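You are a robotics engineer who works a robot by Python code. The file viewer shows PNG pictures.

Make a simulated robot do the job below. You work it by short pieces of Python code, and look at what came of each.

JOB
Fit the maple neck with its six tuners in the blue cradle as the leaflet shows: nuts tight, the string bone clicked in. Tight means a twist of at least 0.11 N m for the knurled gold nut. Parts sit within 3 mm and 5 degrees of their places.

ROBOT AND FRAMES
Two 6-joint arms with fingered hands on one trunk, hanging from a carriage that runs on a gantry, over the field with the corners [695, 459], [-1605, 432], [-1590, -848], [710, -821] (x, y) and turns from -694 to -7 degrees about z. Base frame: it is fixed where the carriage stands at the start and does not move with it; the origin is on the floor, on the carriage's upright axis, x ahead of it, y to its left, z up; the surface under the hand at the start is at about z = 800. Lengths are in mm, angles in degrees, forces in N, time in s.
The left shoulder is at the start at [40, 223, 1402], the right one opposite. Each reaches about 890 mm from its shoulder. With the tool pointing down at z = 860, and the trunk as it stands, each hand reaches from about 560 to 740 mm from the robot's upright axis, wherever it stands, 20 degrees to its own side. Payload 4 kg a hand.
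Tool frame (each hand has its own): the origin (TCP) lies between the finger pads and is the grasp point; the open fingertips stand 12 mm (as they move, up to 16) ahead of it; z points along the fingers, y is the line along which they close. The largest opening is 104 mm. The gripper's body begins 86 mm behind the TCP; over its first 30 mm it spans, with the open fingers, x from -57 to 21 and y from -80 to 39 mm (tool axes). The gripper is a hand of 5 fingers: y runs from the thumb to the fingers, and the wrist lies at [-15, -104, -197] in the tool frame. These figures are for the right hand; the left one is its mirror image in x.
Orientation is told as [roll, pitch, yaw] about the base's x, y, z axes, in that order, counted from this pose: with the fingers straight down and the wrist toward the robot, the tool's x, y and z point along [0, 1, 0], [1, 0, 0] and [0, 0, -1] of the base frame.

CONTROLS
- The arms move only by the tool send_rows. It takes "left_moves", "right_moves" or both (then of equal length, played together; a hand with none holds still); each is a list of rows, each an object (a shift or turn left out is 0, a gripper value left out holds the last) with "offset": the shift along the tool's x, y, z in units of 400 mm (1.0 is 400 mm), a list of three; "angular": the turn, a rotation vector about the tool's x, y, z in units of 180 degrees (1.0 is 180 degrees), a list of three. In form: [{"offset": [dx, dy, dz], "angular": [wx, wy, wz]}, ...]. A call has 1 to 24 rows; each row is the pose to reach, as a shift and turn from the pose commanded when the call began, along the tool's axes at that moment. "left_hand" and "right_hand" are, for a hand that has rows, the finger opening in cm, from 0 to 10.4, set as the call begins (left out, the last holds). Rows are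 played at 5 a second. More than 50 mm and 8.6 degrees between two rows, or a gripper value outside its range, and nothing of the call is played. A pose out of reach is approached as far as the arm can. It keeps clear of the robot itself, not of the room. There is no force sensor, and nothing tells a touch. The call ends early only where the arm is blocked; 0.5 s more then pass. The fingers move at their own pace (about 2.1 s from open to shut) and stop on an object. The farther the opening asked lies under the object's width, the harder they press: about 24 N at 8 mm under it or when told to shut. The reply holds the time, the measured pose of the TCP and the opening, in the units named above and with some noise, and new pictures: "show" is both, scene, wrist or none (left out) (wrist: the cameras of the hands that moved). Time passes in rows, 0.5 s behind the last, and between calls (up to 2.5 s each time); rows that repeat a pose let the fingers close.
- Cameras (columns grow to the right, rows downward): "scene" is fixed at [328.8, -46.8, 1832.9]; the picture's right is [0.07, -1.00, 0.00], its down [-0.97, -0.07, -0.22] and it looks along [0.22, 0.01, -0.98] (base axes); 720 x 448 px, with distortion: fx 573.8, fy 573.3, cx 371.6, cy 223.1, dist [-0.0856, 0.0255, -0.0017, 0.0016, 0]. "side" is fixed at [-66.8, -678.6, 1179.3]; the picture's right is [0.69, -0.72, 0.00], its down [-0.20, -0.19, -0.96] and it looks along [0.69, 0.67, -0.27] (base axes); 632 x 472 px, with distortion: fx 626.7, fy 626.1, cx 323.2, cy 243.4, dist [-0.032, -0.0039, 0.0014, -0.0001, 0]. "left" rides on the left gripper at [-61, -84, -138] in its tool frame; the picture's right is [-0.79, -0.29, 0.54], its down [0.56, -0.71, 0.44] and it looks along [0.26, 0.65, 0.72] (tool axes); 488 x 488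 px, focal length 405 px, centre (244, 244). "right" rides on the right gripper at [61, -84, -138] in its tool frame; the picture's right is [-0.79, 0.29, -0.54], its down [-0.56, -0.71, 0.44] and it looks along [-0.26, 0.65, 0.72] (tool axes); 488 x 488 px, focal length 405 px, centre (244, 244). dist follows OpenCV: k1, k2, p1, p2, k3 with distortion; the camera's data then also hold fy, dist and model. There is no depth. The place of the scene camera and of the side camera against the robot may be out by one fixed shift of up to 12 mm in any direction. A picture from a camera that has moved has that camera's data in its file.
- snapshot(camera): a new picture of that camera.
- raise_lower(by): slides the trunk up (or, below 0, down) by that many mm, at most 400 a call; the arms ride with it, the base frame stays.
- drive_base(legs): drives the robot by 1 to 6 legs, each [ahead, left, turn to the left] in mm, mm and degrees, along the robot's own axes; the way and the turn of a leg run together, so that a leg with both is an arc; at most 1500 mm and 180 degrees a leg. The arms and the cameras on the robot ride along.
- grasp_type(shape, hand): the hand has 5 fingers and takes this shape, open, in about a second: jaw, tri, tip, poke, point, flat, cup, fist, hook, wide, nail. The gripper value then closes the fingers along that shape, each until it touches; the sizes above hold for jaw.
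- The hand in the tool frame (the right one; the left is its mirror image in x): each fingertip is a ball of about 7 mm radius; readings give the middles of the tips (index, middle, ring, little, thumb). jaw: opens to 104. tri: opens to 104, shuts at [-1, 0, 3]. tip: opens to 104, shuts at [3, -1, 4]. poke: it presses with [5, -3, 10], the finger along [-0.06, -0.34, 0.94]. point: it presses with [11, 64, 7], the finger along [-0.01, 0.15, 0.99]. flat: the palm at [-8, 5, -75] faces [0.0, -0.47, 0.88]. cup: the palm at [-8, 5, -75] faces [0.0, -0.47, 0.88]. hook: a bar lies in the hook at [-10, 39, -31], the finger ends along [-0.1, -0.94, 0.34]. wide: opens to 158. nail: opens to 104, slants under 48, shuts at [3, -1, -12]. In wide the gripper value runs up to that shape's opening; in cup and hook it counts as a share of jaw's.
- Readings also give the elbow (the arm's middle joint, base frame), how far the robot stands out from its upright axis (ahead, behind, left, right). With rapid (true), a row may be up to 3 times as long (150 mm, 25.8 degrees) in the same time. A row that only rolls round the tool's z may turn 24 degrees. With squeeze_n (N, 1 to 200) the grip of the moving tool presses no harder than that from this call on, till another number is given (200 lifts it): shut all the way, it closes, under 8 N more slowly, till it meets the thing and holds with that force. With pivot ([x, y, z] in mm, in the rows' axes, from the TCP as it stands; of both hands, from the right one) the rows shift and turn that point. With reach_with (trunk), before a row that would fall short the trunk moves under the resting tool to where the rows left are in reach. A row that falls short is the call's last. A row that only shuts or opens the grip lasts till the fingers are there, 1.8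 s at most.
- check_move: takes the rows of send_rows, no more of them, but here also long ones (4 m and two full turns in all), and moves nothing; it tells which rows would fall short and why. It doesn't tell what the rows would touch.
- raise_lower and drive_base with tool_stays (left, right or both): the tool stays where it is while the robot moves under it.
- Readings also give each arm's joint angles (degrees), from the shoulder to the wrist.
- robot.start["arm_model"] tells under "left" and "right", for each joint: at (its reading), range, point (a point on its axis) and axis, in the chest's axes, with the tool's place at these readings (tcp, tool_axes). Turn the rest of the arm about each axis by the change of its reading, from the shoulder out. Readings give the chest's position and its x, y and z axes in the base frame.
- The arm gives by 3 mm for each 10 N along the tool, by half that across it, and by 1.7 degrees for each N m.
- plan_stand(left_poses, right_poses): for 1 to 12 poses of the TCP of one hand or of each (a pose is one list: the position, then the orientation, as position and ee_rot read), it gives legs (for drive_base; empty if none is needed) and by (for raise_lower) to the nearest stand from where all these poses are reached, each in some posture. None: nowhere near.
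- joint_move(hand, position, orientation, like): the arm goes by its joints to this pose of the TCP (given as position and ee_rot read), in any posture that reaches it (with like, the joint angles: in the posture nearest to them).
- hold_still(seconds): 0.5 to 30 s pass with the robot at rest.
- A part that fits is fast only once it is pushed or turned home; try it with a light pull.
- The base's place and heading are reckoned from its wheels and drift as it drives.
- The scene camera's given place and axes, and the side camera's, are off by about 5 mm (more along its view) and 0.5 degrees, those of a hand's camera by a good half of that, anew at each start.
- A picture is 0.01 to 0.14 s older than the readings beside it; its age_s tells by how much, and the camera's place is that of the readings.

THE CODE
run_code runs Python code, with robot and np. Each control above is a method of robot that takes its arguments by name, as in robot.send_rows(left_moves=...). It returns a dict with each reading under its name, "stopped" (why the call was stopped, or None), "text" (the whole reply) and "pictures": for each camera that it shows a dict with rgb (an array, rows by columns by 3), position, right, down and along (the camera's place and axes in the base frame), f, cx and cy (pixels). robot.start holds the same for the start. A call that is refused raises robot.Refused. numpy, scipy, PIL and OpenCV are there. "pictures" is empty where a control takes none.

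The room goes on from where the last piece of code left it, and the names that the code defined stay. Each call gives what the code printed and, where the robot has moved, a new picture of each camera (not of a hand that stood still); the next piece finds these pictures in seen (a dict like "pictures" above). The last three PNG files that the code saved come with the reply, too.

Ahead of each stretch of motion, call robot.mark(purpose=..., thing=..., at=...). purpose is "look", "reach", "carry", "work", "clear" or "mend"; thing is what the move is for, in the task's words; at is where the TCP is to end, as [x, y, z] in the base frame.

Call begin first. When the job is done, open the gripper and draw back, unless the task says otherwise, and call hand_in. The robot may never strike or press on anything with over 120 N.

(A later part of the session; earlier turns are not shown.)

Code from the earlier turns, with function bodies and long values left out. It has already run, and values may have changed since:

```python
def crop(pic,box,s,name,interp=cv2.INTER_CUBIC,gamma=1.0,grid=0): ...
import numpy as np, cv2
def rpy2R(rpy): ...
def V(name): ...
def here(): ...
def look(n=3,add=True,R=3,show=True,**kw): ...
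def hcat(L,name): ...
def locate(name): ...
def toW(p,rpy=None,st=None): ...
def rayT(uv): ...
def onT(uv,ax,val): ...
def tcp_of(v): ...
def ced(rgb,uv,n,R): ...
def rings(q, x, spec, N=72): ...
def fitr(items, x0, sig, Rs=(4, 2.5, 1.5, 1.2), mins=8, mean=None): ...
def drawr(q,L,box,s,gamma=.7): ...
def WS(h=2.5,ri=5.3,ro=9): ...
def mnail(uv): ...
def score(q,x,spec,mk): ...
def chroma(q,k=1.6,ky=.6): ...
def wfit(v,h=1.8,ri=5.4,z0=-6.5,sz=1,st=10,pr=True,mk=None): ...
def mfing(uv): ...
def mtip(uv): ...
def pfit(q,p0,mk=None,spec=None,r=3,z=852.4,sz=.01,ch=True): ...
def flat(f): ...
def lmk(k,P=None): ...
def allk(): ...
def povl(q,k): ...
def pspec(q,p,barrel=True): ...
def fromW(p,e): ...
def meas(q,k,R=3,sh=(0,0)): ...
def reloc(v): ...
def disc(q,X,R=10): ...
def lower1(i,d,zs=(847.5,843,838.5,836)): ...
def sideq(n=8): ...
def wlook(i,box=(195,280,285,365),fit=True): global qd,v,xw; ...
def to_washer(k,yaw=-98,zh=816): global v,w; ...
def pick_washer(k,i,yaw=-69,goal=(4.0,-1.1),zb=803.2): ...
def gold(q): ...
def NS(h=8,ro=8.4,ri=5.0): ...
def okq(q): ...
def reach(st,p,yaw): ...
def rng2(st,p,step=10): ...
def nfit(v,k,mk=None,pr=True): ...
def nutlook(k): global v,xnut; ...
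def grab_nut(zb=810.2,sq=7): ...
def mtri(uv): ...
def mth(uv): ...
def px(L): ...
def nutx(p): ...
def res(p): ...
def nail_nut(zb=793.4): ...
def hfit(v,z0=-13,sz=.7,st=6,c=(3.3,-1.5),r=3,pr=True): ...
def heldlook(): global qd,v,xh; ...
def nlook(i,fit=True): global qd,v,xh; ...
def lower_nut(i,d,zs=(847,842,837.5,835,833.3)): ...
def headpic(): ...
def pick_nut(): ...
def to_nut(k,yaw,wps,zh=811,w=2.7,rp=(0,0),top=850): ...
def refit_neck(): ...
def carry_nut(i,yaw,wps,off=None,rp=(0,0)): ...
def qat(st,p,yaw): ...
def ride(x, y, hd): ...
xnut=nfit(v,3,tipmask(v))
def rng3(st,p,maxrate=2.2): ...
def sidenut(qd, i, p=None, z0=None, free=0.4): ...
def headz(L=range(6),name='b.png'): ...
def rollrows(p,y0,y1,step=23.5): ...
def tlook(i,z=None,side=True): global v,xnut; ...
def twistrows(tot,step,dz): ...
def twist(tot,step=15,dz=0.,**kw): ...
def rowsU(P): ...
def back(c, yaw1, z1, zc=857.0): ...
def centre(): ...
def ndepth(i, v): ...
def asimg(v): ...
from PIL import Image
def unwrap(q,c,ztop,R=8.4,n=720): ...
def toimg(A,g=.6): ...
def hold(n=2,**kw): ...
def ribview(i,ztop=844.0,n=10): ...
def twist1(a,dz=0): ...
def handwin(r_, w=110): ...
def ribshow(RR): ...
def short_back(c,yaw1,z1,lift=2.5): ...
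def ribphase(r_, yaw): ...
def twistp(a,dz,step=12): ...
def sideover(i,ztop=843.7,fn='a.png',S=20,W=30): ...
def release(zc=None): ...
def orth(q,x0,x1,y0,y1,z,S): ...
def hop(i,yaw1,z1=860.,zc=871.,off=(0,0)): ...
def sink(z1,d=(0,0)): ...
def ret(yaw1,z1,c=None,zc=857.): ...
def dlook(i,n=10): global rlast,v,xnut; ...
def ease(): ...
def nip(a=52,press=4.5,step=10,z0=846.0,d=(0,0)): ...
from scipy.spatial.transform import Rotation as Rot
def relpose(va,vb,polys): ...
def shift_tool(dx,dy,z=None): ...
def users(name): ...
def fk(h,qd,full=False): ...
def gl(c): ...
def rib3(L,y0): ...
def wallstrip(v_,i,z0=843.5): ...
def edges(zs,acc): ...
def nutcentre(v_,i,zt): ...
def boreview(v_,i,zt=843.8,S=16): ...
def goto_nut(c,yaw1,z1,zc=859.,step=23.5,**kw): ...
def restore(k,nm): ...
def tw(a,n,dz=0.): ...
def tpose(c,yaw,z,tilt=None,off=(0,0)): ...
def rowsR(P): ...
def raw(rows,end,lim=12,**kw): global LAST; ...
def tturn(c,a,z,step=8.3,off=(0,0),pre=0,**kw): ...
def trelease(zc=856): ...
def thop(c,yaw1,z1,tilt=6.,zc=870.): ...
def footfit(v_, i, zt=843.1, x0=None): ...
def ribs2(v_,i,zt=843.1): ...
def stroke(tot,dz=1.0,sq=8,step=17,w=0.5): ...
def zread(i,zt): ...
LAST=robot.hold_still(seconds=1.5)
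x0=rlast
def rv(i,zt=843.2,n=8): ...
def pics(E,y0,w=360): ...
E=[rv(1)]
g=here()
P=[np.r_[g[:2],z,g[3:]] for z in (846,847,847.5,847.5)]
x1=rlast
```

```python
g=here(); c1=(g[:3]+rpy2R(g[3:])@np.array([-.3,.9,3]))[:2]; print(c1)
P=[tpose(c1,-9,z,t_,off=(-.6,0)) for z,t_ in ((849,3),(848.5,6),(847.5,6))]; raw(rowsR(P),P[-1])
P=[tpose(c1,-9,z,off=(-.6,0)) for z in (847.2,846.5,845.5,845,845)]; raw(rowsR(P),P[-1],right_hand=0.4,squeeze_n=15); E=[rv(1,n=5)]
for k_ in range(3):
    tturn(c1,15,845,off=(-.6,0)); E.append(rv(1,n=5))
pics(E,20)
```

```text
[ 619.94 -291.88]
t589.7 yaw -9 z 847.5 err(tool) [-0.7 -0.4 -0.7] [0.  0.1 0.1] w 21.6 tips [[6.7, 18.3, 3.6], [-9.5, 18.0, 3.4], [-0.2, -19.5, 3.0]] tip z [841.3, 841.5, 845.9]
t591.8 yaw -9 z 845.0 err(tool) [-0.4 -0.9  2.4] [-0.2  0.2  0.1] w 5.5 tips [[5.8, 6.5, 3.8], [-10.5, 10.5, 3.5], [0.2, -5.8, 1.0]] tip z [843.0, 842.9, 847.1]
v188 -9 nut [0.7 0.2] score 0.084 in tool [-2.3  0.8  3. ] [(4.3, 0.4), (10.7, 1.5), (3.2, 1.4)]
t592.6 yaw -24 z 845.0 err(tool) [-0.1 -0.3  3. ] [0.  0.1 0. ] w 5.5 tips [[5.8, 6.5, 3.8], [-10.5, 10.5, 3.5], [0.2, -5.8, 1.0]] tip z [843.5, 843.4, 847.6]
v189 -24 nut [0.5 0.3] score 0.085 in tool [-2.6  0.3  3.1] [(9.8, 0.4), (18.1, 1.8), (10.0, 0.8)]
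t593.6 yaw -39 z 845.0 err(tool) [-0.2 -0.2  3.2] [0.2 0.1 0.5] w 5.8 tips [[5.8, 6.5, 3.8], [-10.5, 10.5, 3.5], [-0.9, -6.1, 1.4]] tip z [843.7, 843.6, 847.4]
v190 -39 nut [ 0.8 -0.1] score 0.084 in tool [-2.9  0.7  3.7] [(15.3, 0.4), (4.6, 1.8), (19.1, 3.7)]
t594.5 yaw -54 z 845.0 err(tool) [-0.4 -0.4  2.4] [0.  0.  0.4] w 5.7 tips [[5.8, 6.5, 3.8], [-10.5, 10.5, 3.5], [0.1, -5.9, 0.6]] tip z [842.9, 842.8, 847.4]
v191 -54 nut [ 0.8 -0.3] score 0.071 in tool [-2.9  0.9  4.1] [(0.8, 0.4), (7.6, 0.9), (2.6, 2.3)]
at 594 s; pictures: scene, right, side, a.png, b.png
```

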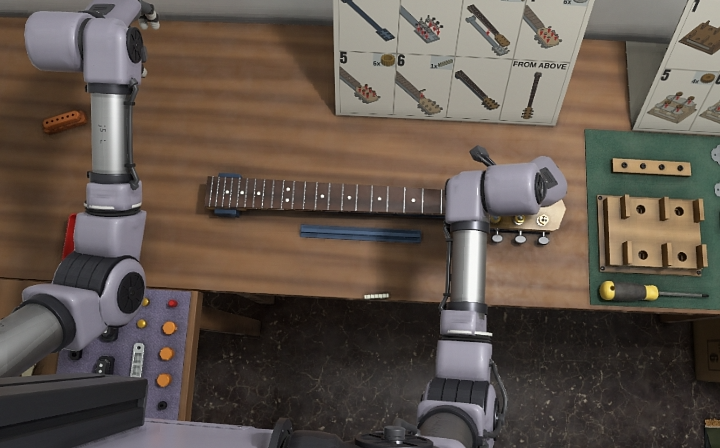

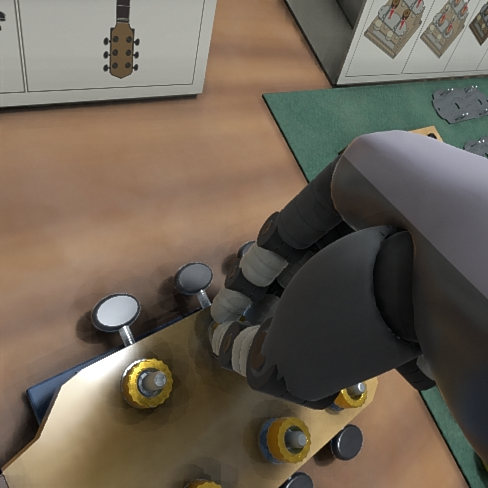

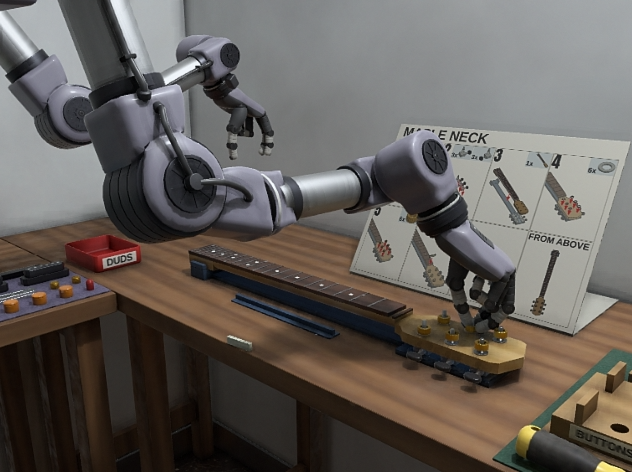

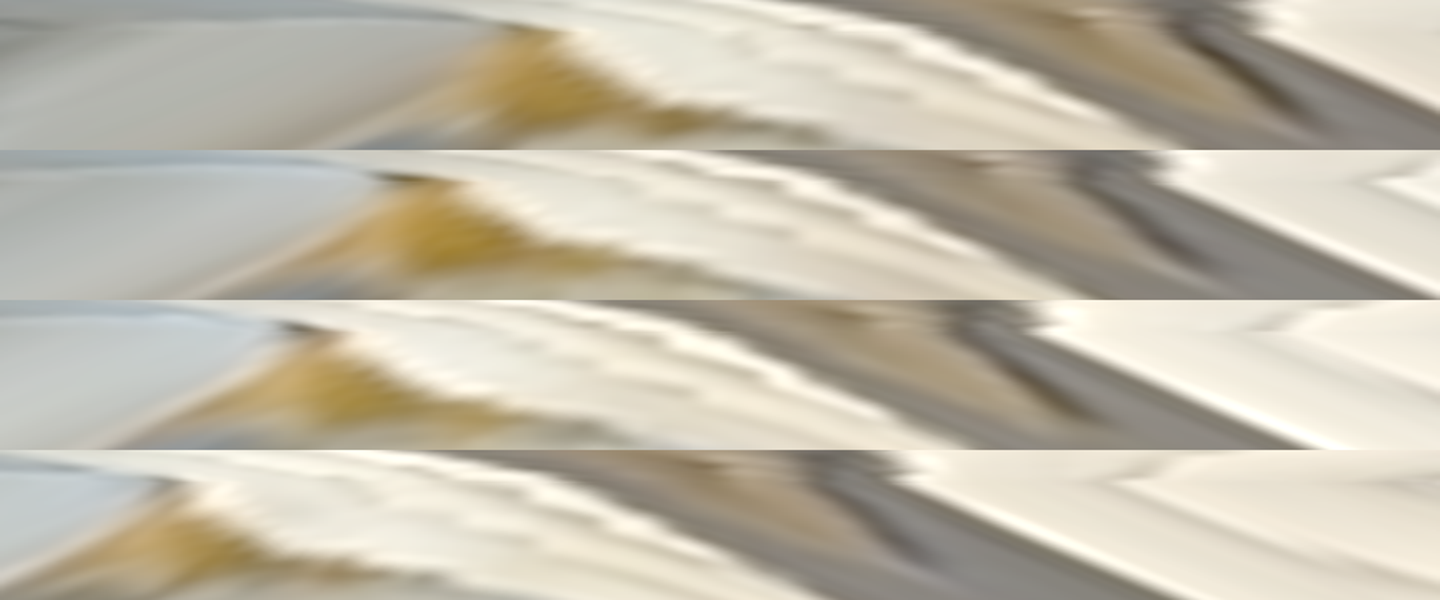

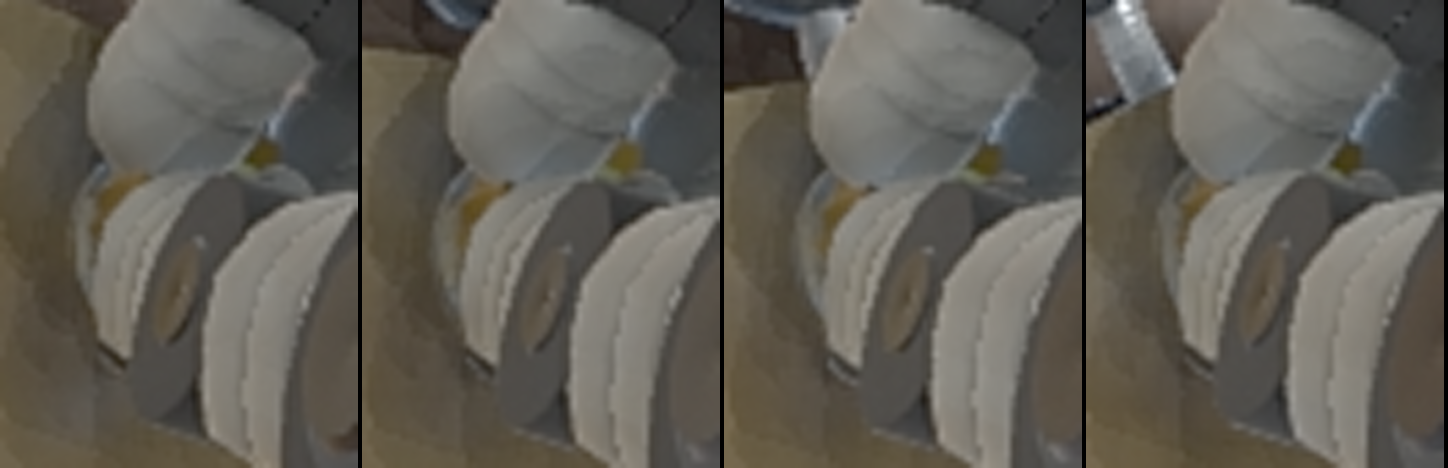

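```python
print(robot.check_move(right_moves=rowsR([tpose(c1,y_,845,off=(-.6,0)) for y_ in np.arange(-62,-176,-8.)]))['text'][:100])
E=E[-1:]; tturn(c1,50,844.5,off=(-.6,0),squeeze_n=200); E.append(rv(1,n=5))
for k_ in range(2):
    tturn(c1,16,844.5,off=(-.6,0)); E.append(rv(1,n=5))
pics(E,-70)
```

```text
every row is in reach
right fingertips at the last pose, as now bent (base frame): [[615.0, -301.0, 
t596.4 yaw -104 z 844.5 err(tool) [2.1 0.4 3.5] [ 0.3 -0.1  0.2] w 4.4 tips [[5.8, 6.5, 3.8], [-10.5, 10.5, 3.5], [-1.1, -7.4, 1.9]] tip z [843.4, 843.3, 846.8]
v192 -104 nut [ 0.3 -0.1] score 0.08 in tool [-2.9  0.1  3.6] [(10.2, 0.6), (19.5, 2.9), (11.5, 2.8)]
t597.3 yaw -120 z 844.5 err(tool) [1.4 1.  4.6] [ 0.  -0.3  0. ] w 5.6 tips [[6.1, 5.7, 4.2], [-10.5, 10.5, 3.5], [-1.9, -6.8, 0.8]] tip z [844.2, 844.4, 848.9]
v193 -120 nut [0.3 0.5] score 0.092 in tool [-4.1  0.7  4.5] [(16.9, 0.6), (3.4, 4.3), (0.1, 3.8)]
t598.2 yaw -136 z 844.5 err(tool) [ 1.7 -0.2  3.7] [ 0.4 -0.2  0. ] w 6.2 tips [[5.7, 6.4, 2.9], [-10.5, 10.5, 3.5], [-0.9, -6.6, 1.4]] tip z [844.6, 843.6, 847.5]
v194 -136 nut [ 0.2 -0.2] score 0.057 in tool [-4.3  0.9  3.8] [(11.1, 0.2), (13.1, 1.5), (14.2, 3.2)]
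at 598 s; pictures: scene, right, side, a.png, b.png
```

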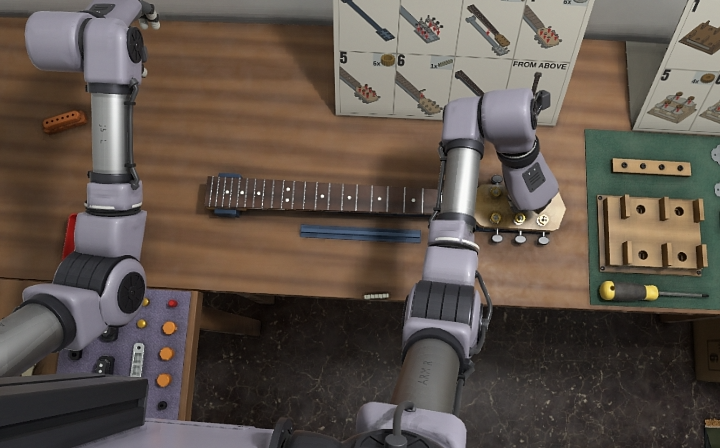

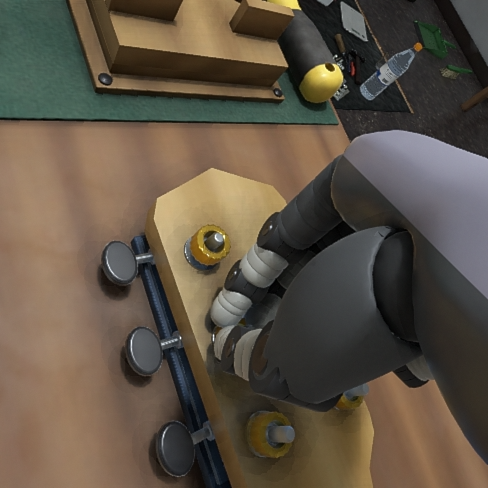

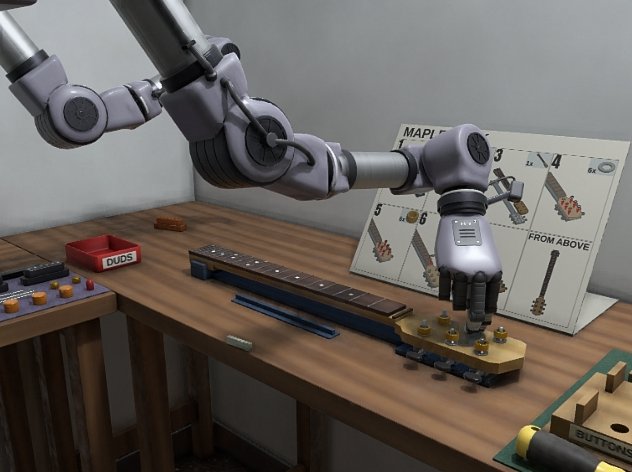

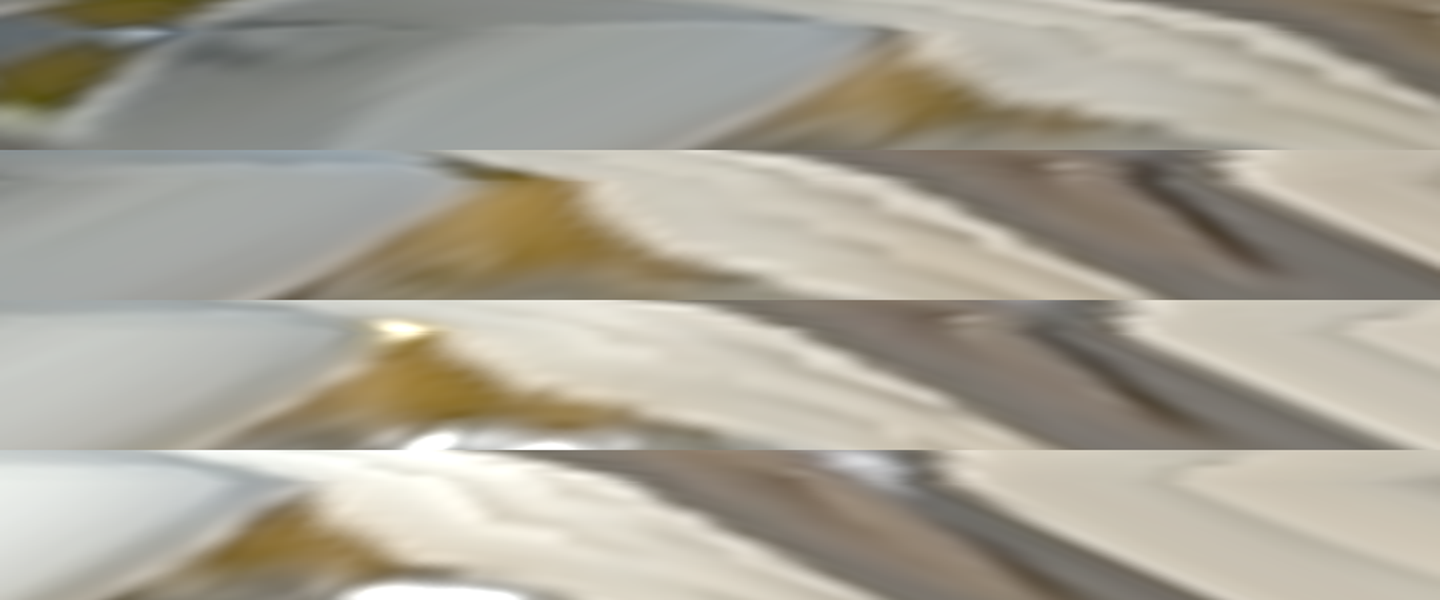

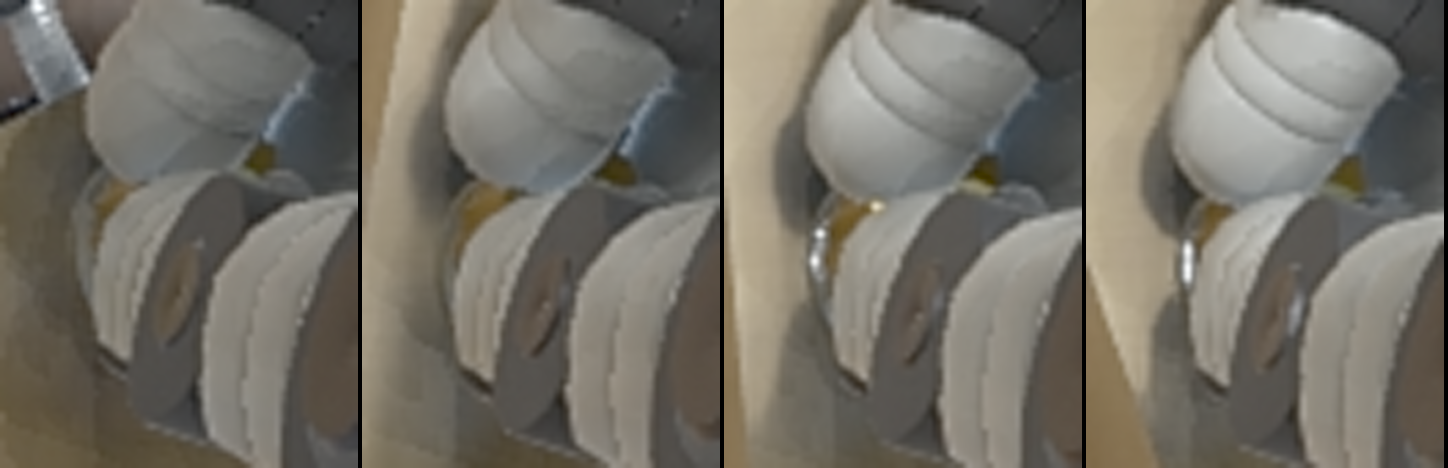

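```python
def topen(c,z=848.0):
    g=here(); za=max(z,toW(LAST['right_position'])[2]+.3); P=[np.r_[g[:2],zz,g[3:]] for zz in (za,za,za,za+.5)]; return raw(rowsR(P),P[-1],right_hand=2.2)
def tgrip(c,z=844.5,off=(-.6,0),sq=200,w=0.4):
    g=here(); P=[tpose(c,g[5],zz,off=off) for zz in (847.3,846.5,845.5,z,z)]; return raw(rowsR(P),P[-1],right_hand=w,squeeze_n=sq)
topen(c1); dlook(1,12); x2=rlast; a2=ribs2(x2[0],1,843.2)
tgrip(c1); tturn(c1,33,844.5,off=(-.6,0)); topen(c1); dlook(1,12); x3=rlast; a3=ribs2(x3[0],1,843.2)
toimg(np.vstack([np.roll(a[2],320,axis=1)[:,:600] for a in (x2,x3)])).resize((1500,500),Image.BICUBIC).save('c.png')
Image.fromarray(np.hstack([boreview(v_,i_) for v_,i_ in ((x2[0],1),(x3[0],1),('v157',0),('v163',3))])).save('b.png')
```

```text
t599.5 yaw -136 z 849.0 err(tool) [ 0.2  0.3 -0.7] [ 0.1 -0.1 -0.1] w 23.2 tips [[6.7, 18.7, 3.9], [-10.0, 18.1, 3.7], [0.6, -21.6, 2.7]] tip z [842.5, 842.7, 847.9]
post [0.24 0.71] (21, 0.19) nut top 843.1
v195 in tool [-2.21  1.04  3.97] cmd frame [-2.   1.3  4.6] ribs [(17.1, 4.7), (19.5, 9.5), (9.1, 3.4)]
v195 -136 nut [0.5 0.9] score 0.212 in tool [-2.2  0.7  3.9] [(15.7, 5.6), (17.9, 7.6), (7.5, 3.4)]
t601.0 yaw -136 z 844.5 err(tool) [ 2.  -0.2  3.4] [ 0.3  0.  -0.1] w 5.3 tips [[6.2, 6.5, 3.3], [-9.9, 11.7, 4.1], [-0.2, -6.0, 0.6]] tip z [843.9, 842.6, 847.9]
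t602.5 yaw -169 z 844.5 err(tool) [ 2.7 -1.6  4.4] [ 0.5 -0.1  0.2] w 6.5 tips [[6.2, 4.9, 3.1], [-9.8, 12.1, 3.9], [-1.3, -5.5, 0.4]] tip z [845.4, 843.9, 849.2]
t603.5 yaw -169 z 849.8 err(tool) [-0.9  0.2 -0.9] [ 0.1 -0.1  0.1] w 22.9 tips [[7.4, 18.5, 3.2], [-9.7, 18.3, 4.2], [-0.3, -20.3, 2.5]] tip z [843.8, 842.8, 848.5]
post [-0.03  2.01] (19, 0.2) nut top 842.5
v196 in tool [-3.38  2.58  7.18] cmd frame [-4.3  2.8  8.1] ribs [(4.5, 1.9), (8.4, 8.5), (16.4, 3.0)]
v196 -169 nut [1.  1.8] score 0.217 in tool [-3.   1.5  6.6] [(0.5, 2.1), (5.2, 4.7), (13.3, 3.3)]
at 604 s; pictures: scene, right, side, a.png, c.png, b.png
```

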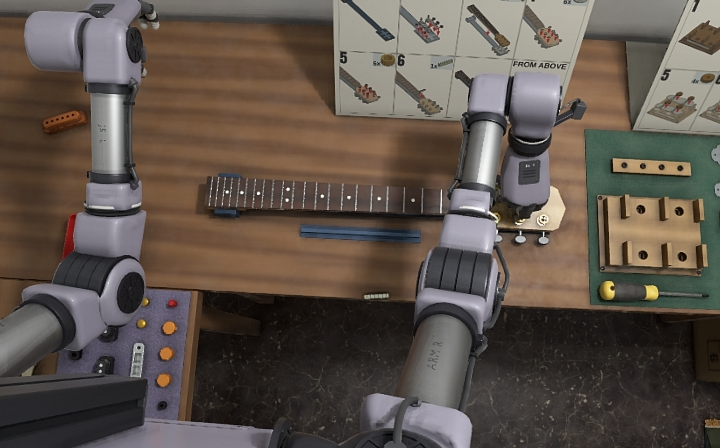

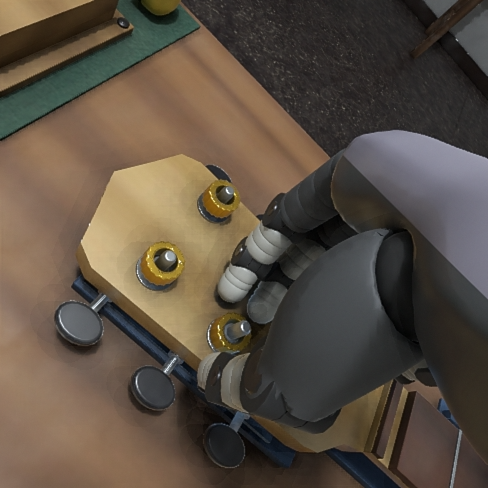

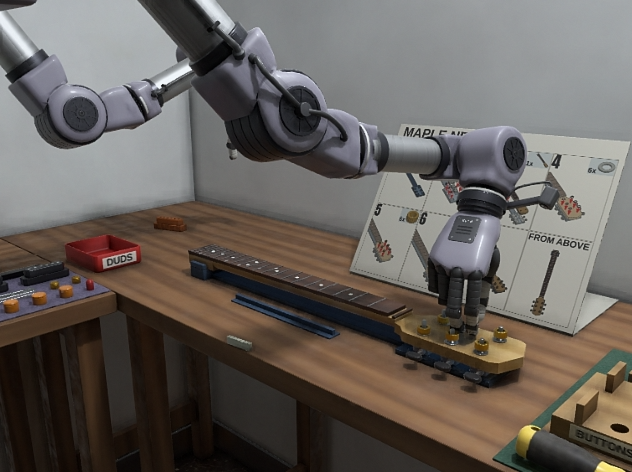

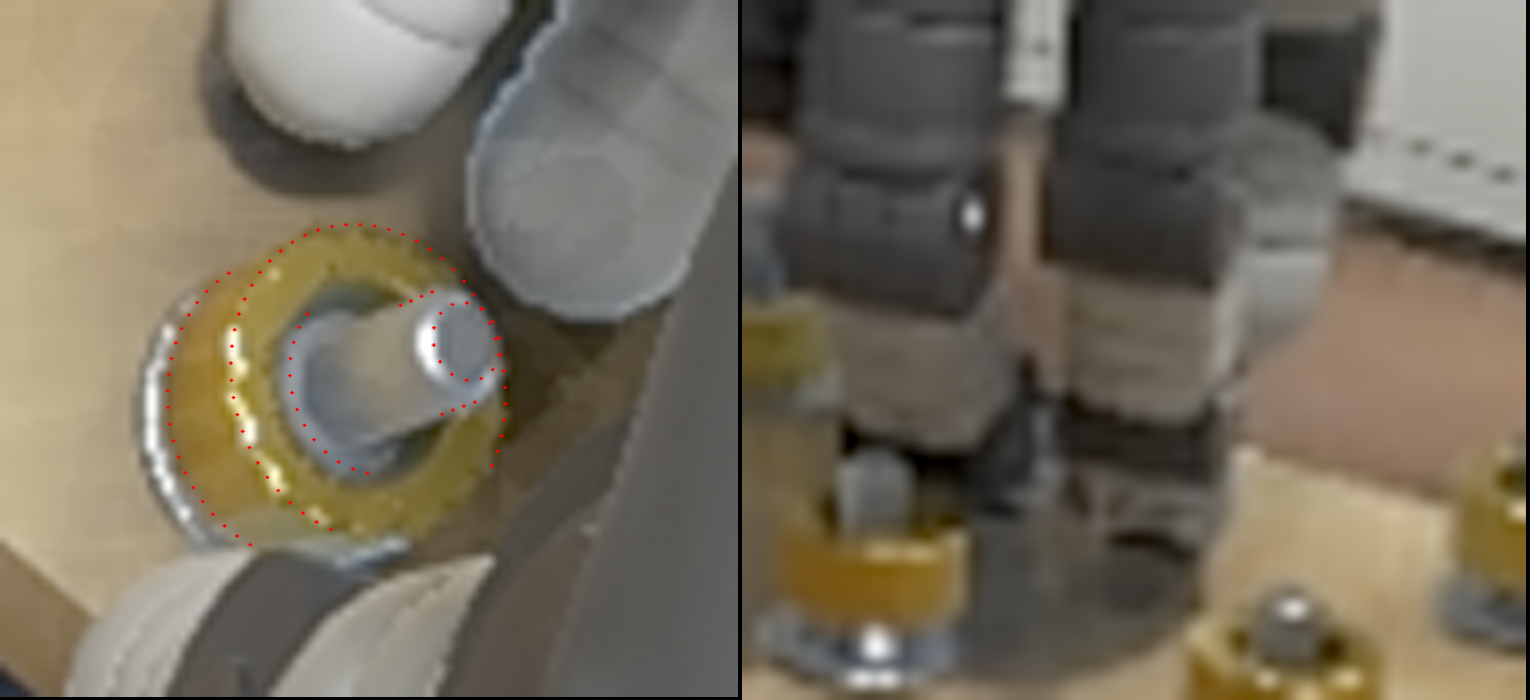

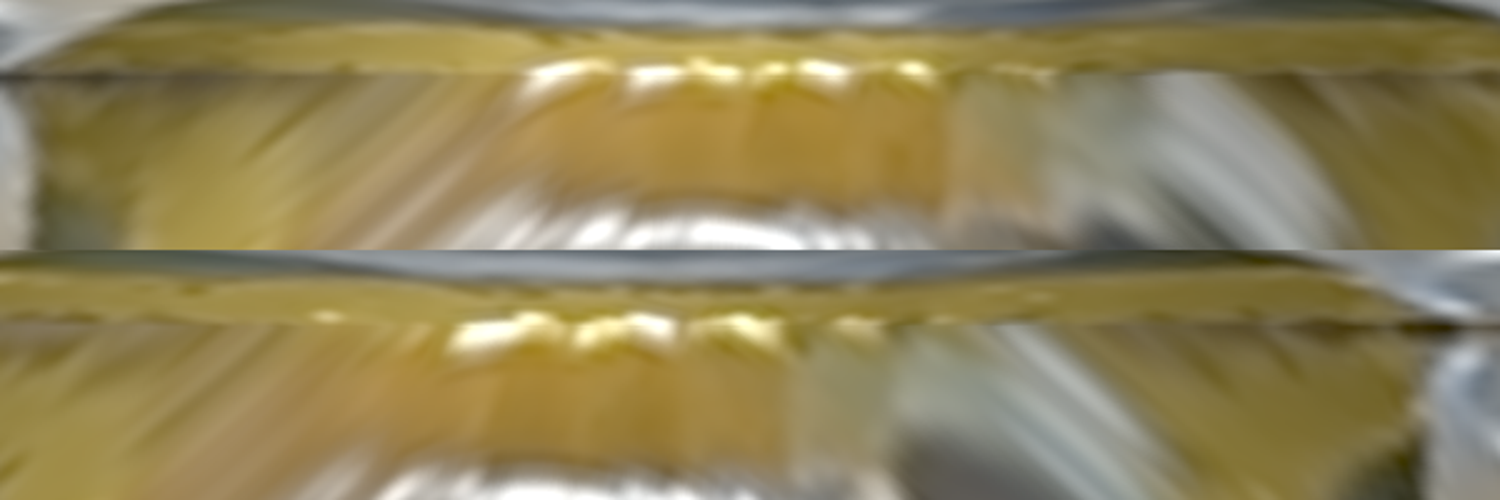

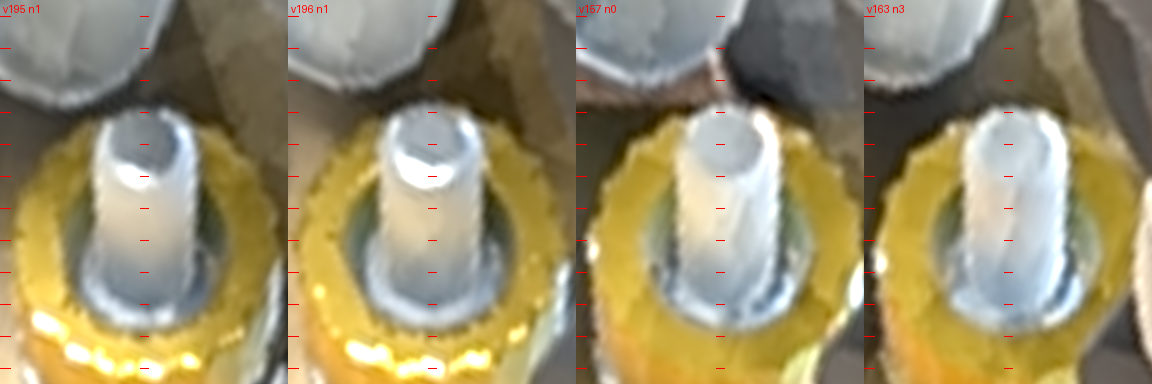

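```python
def rowsR(P):
    g=here(); R=rpy2R(g[3:]); out=[]; prev=np.zeros(3)
    for w in P:
        rv_=Rot.from_matrix(R.T@rpy2R(w[3:])).as_rotvec(); a=np.linalg.norm(rv_)
        if a>1e-6:
            alt=rv_*(1-2*np.pi/a)
            if np.linalg.norm(alt-prev)<np.linalg.norm(rv_-prev): rv_=alt
        prev=rv_; out.append({'offset':[float(x_) for x_ in R.T@(w[:3]-g[:3])/400],'angular':[float(x_) for x_ in rv_/np.pi]})
    return out
def tback(c,yaw1,z1=848.,tilt=6.,zc=858.,off=(0,0),opening=False):
    g=here(); sg=np.sign(yaw1-g[5]); za=max(g[2],toW(LAST['right_position'])[2]); P=[np.r_[g[:2],za+.3,g[3:]]]*(3 if opening else 0)
    if abs(g[4])>1: P+=[np.r_[(g[:2]+c)/2,zc-3,0,g[4]/2,g[5]+sg*3],np.r_[c,zc,0,0,g[5]+sg*10]]
    else: P+=[np.r_[(g[:2]+c)/2,zc-3,0,0,g[5]+sg*3],np.r_[c,zc,0,0,g[5]+sg*11]]
    n=int(np.ceil(abs(yaw1-sg*10-P[-1][5])/23.5)); P+=[np.r_[c,zc,0,0,y] for y in np.linspace(P[-1][5],yaw1-sg*10,n+1)[1:]]
    P+=[tpose(c,yaw1-sg*2.5,zc-1,tilt/2,off),tpose(c,yaw1,(zc+z1)/2-1,tilt,off),tpose(c,yaw1,z1,tilt,off)]
    return P
c1=np.array([619.7,-291.6]); P=tback(c1,50); rows=rowsR(P); print(robot.check_move(right_moves=rows)['text'][:80]); raw(rows,P[-1]); dlook(1,12); x4=rlast; a4=ribs2(x4[0],1,843.2)
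```

```text
every row is in reach
right fingertips at the last pose, as now bent (base frame
t606.6 yaw 50 z 848.0 err(tool) [ 1.1  0.5 -1.4] [0.1 0.  0. ] w 21.6 tips [[7.4, 18.5, 3.2], [-9.7, 18.3, 4.2], [0.0, -19.1, 3.3]] tip z [841.5, 840.5, 845.3]
post [-0.04  0.45] (24, 0.16) nut top 843.3
v197 in tool [-2.29 -0.53  2.4 ] cmd frame [-1.2  0.   3.8] ribs [(19.1, 2.3), (8.2, 1.5), (15.7, 2.6)]
v197 50 nut [0.3 0.6] score 0.178 in tool [-2.5 -0.2  2.5] [(1.0, 2.4), (9.0, 1.6), (16.8, 2.6)]
at 612 s; pictures: scene, right, side, a.png
```

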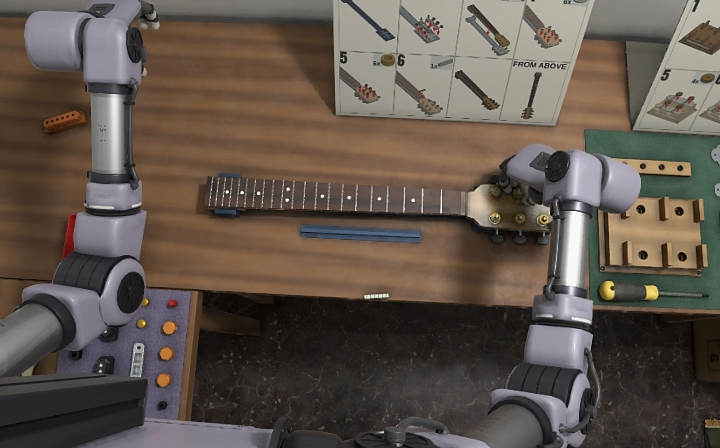

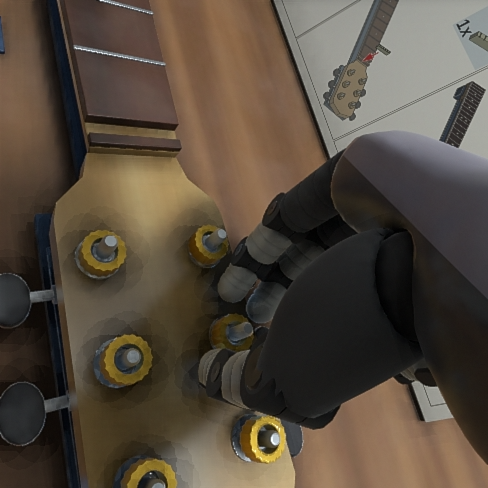

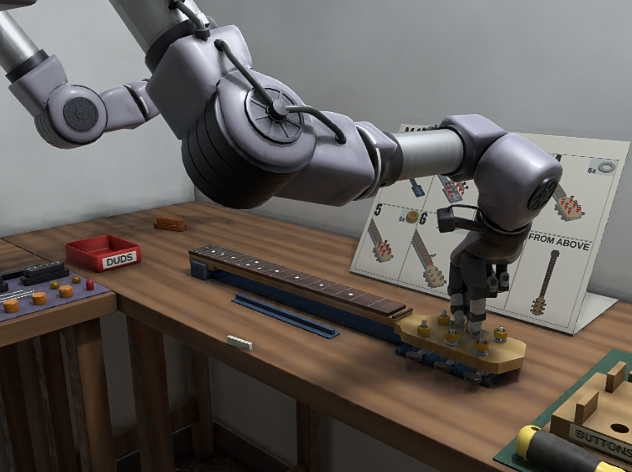

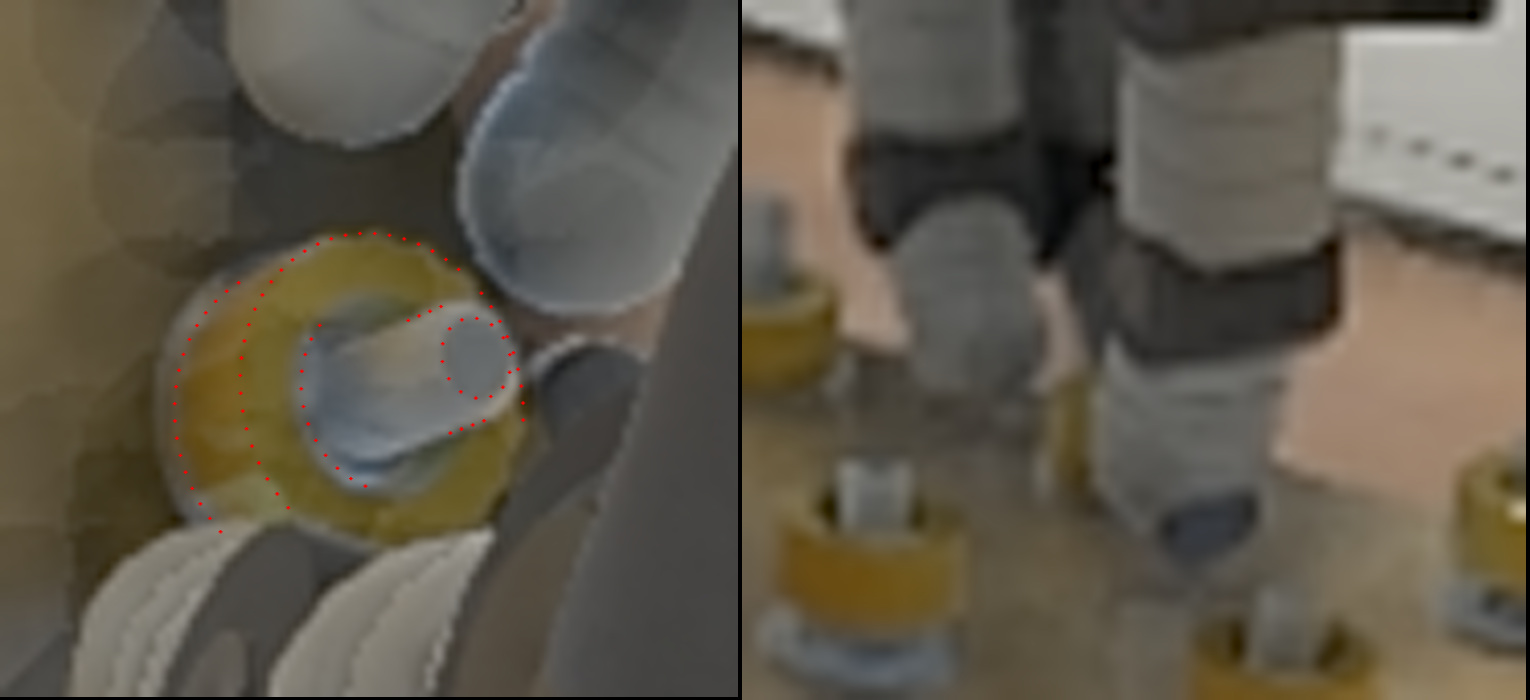

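```python
tgrip(c1,off=(0.3,0)); tturn(c1,50,844.5,off=(0.3,0)); topen(c1,849); dlook(1,6); x5=rlast; a5=ribs2(x5[0],1,843.2)
toimg(np.vstack([np.roll(a[2],-60,axis=1)[:,:600] for a in (x4,x5)])).resize((1500,500),Image.BICUBIC).save('c.png')
```

```text
t616.4 yaw 50 z 844.5 err(tool) [-0.9  0.2  2.5] [ 0.   0.  -0.1] w 7.6 tips [[6.2, 7.7, 2.4], [-10.3, 9.4, 3.6], [0.5, -7.2, 1.1]] tip z [843.8, 842.4, 846.7]
t618.3 yaw 0 z 844.5 err(tool) [-2.6  0.2  3.3] [-0.2 -0.1  0.3] w 4.4 tips [[5.6, 8.7, 2.8], [-9.7, 8.4, 4.1], [-0.5, -7.0, 1.1]] tip z [844.1, 842.8, 847.4]
t619.6 yaw 0 z 849.5 err(tool) [ 0.  -0.8 -1.8] [-0.1 -0.1  0.1] w 23.3 tips [[6.3, 18.1, 3.5], [-9.9, 19.7, 3.5], [-0.1, -20.7, 3.1]] tip z [842.4, 842.3, 846.9]
post [-0.03  0.55] (26, 0.17) nut top 843.4
v198 in tool [-1.02  0.43  3.15] cmd frame [-1.  -0.3  4.9] ribs [(7.9, 1.1), (12.8, 1.0), (2.2, 3.2)]
v198 0 nut [-0.2  0.5] score 0.201 in tool [-1.1  0.3  3.4] [(6.6, 1.1), (11.7, 1.0), (0.9, 3.3)]
at 620 s; pictures: scene, right, side, a.png, c.png
```

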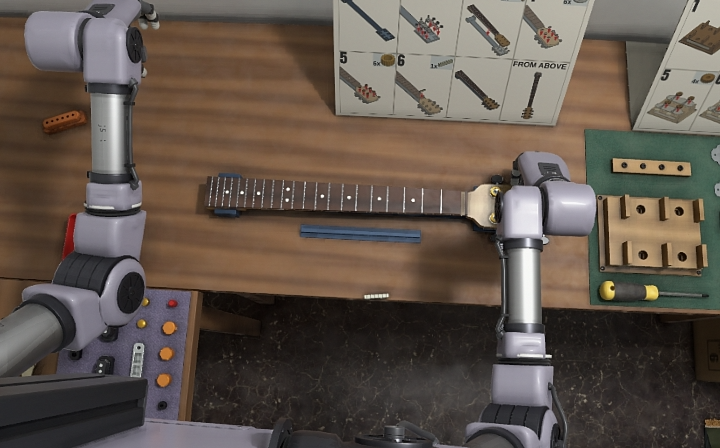

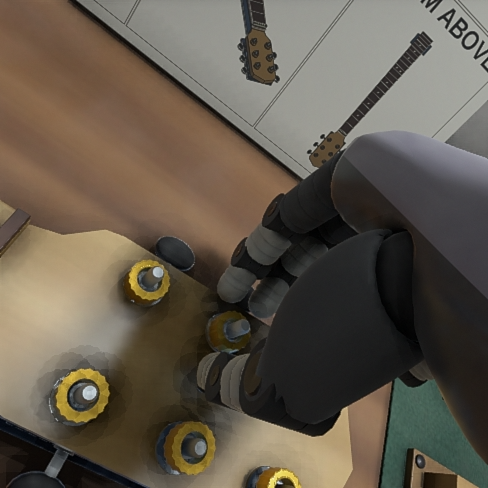

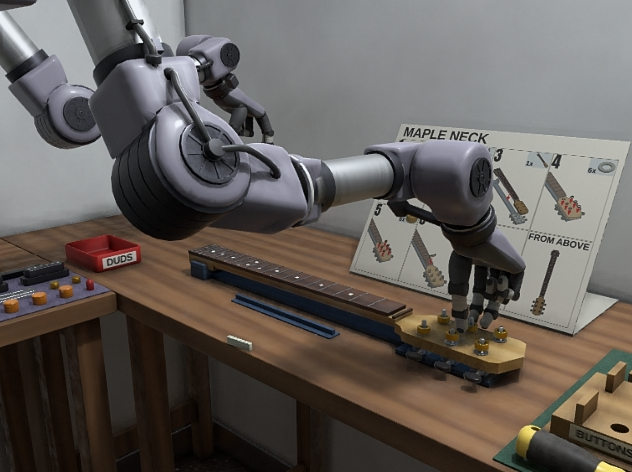

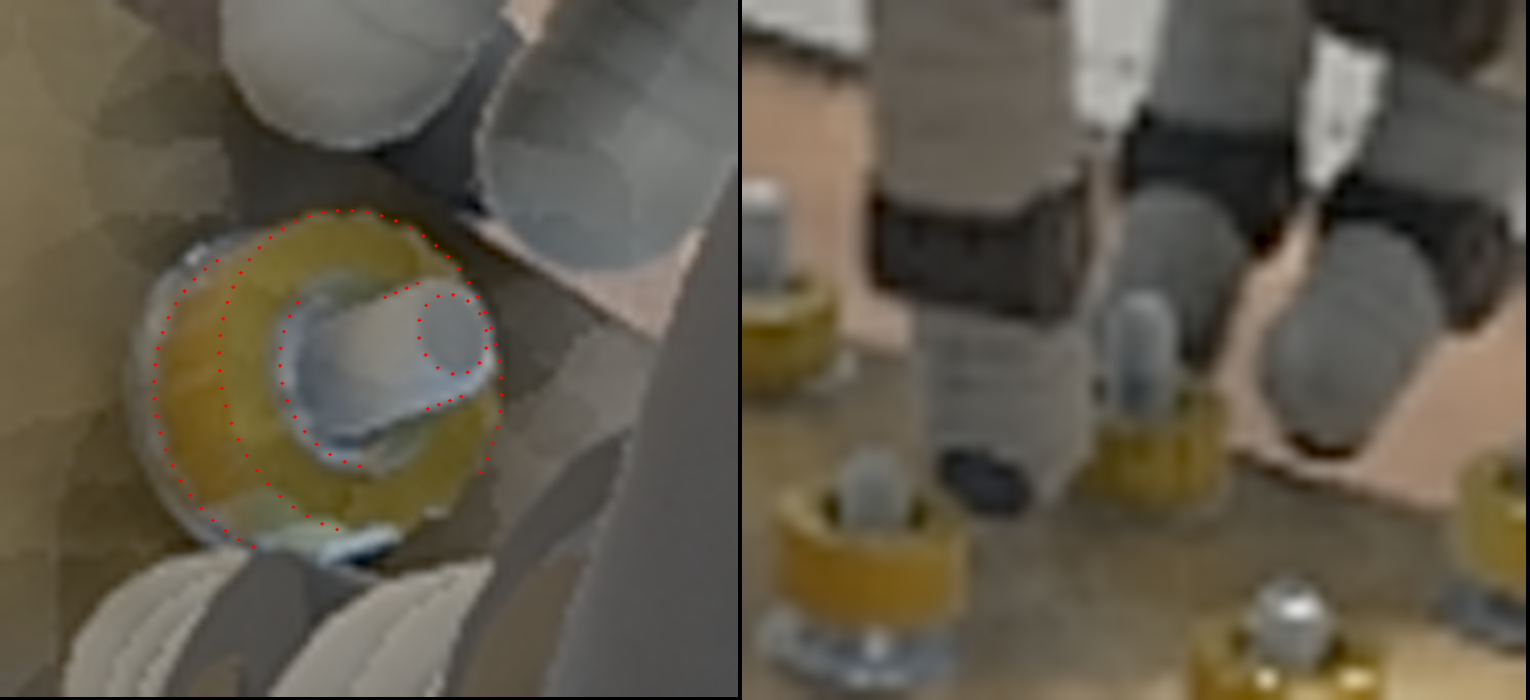

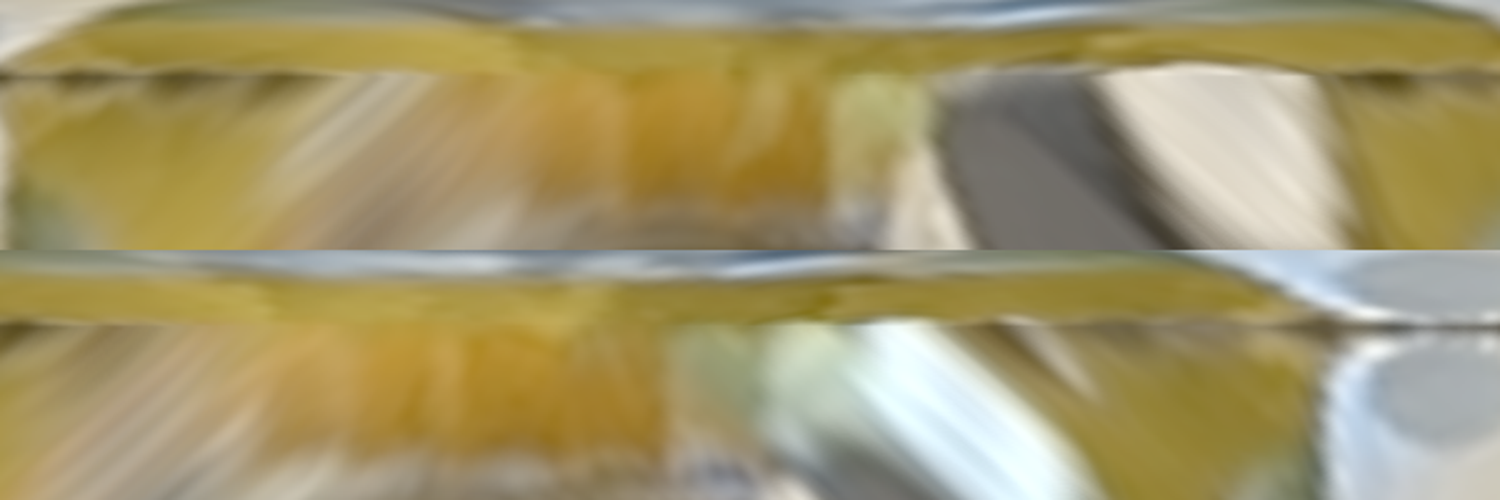

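```python
import inspect, linecache
robot.mark(purpose="work",thing="knurled gold nut",at=[620,-290,845])
tgrip(c1,off=(0.3,0)); tturn(c1,50,844.5,off=(0.3,0)); topen(c1,849)
dlook(1,6); x6=ribs2(rlast[0],1,843.2)
```

```text
t621.1 yaw 0 z 844.5 err(tool) [ 0.1 -0.9  2.4] [-0.1  0.   0.1] w 6.0 tips [[6.0, 9.0, 3.4], [-10.0, 8.9, 4.5], [0.2, -5.1, 1.3]] tip z [842.7, 841.6, 846.2]
t623.0 yaw -50 z 844.5 err(tool) [1.9 0.1 4.3] [0.3 0.  0.5] w 5.9 tips [[5.6, 6.8, 2.8], [-9.7, 11.4, 3.6], [-3.0, -8.0, 1.4]] tip z [845.3, 844.0, 848.2]
t624.2 yaw -50 z 849.6 err(tool) [-0.8 -0.7 -0.7] [ 0.   0.  -0.2] w 22.9 tips [[8.0, 17.2, 4.0], [-9.8, 18.4, 3.8], [-0.5, -19.4, 3.3]] tip z [843.2, 843.3, 847.7]
post [0.35 0.18] (22, 0.15) nut top 843.2
v199 in tool [-1.01  1.07  3.74] cmd frame [-1.8  0.3  4.4] ribs [(5.7, 2.5), (14.3, 1.0), (1.5, 2.0)]
v199 -50 nut [0.2 0. ] score 0.184 in tool [-1.2  1.1  3.7] [(6.4, 2.3), (13.6, 1.0), (0.9, 1.9)]
at 624 s; pictures: scene, right, side, a.png
```

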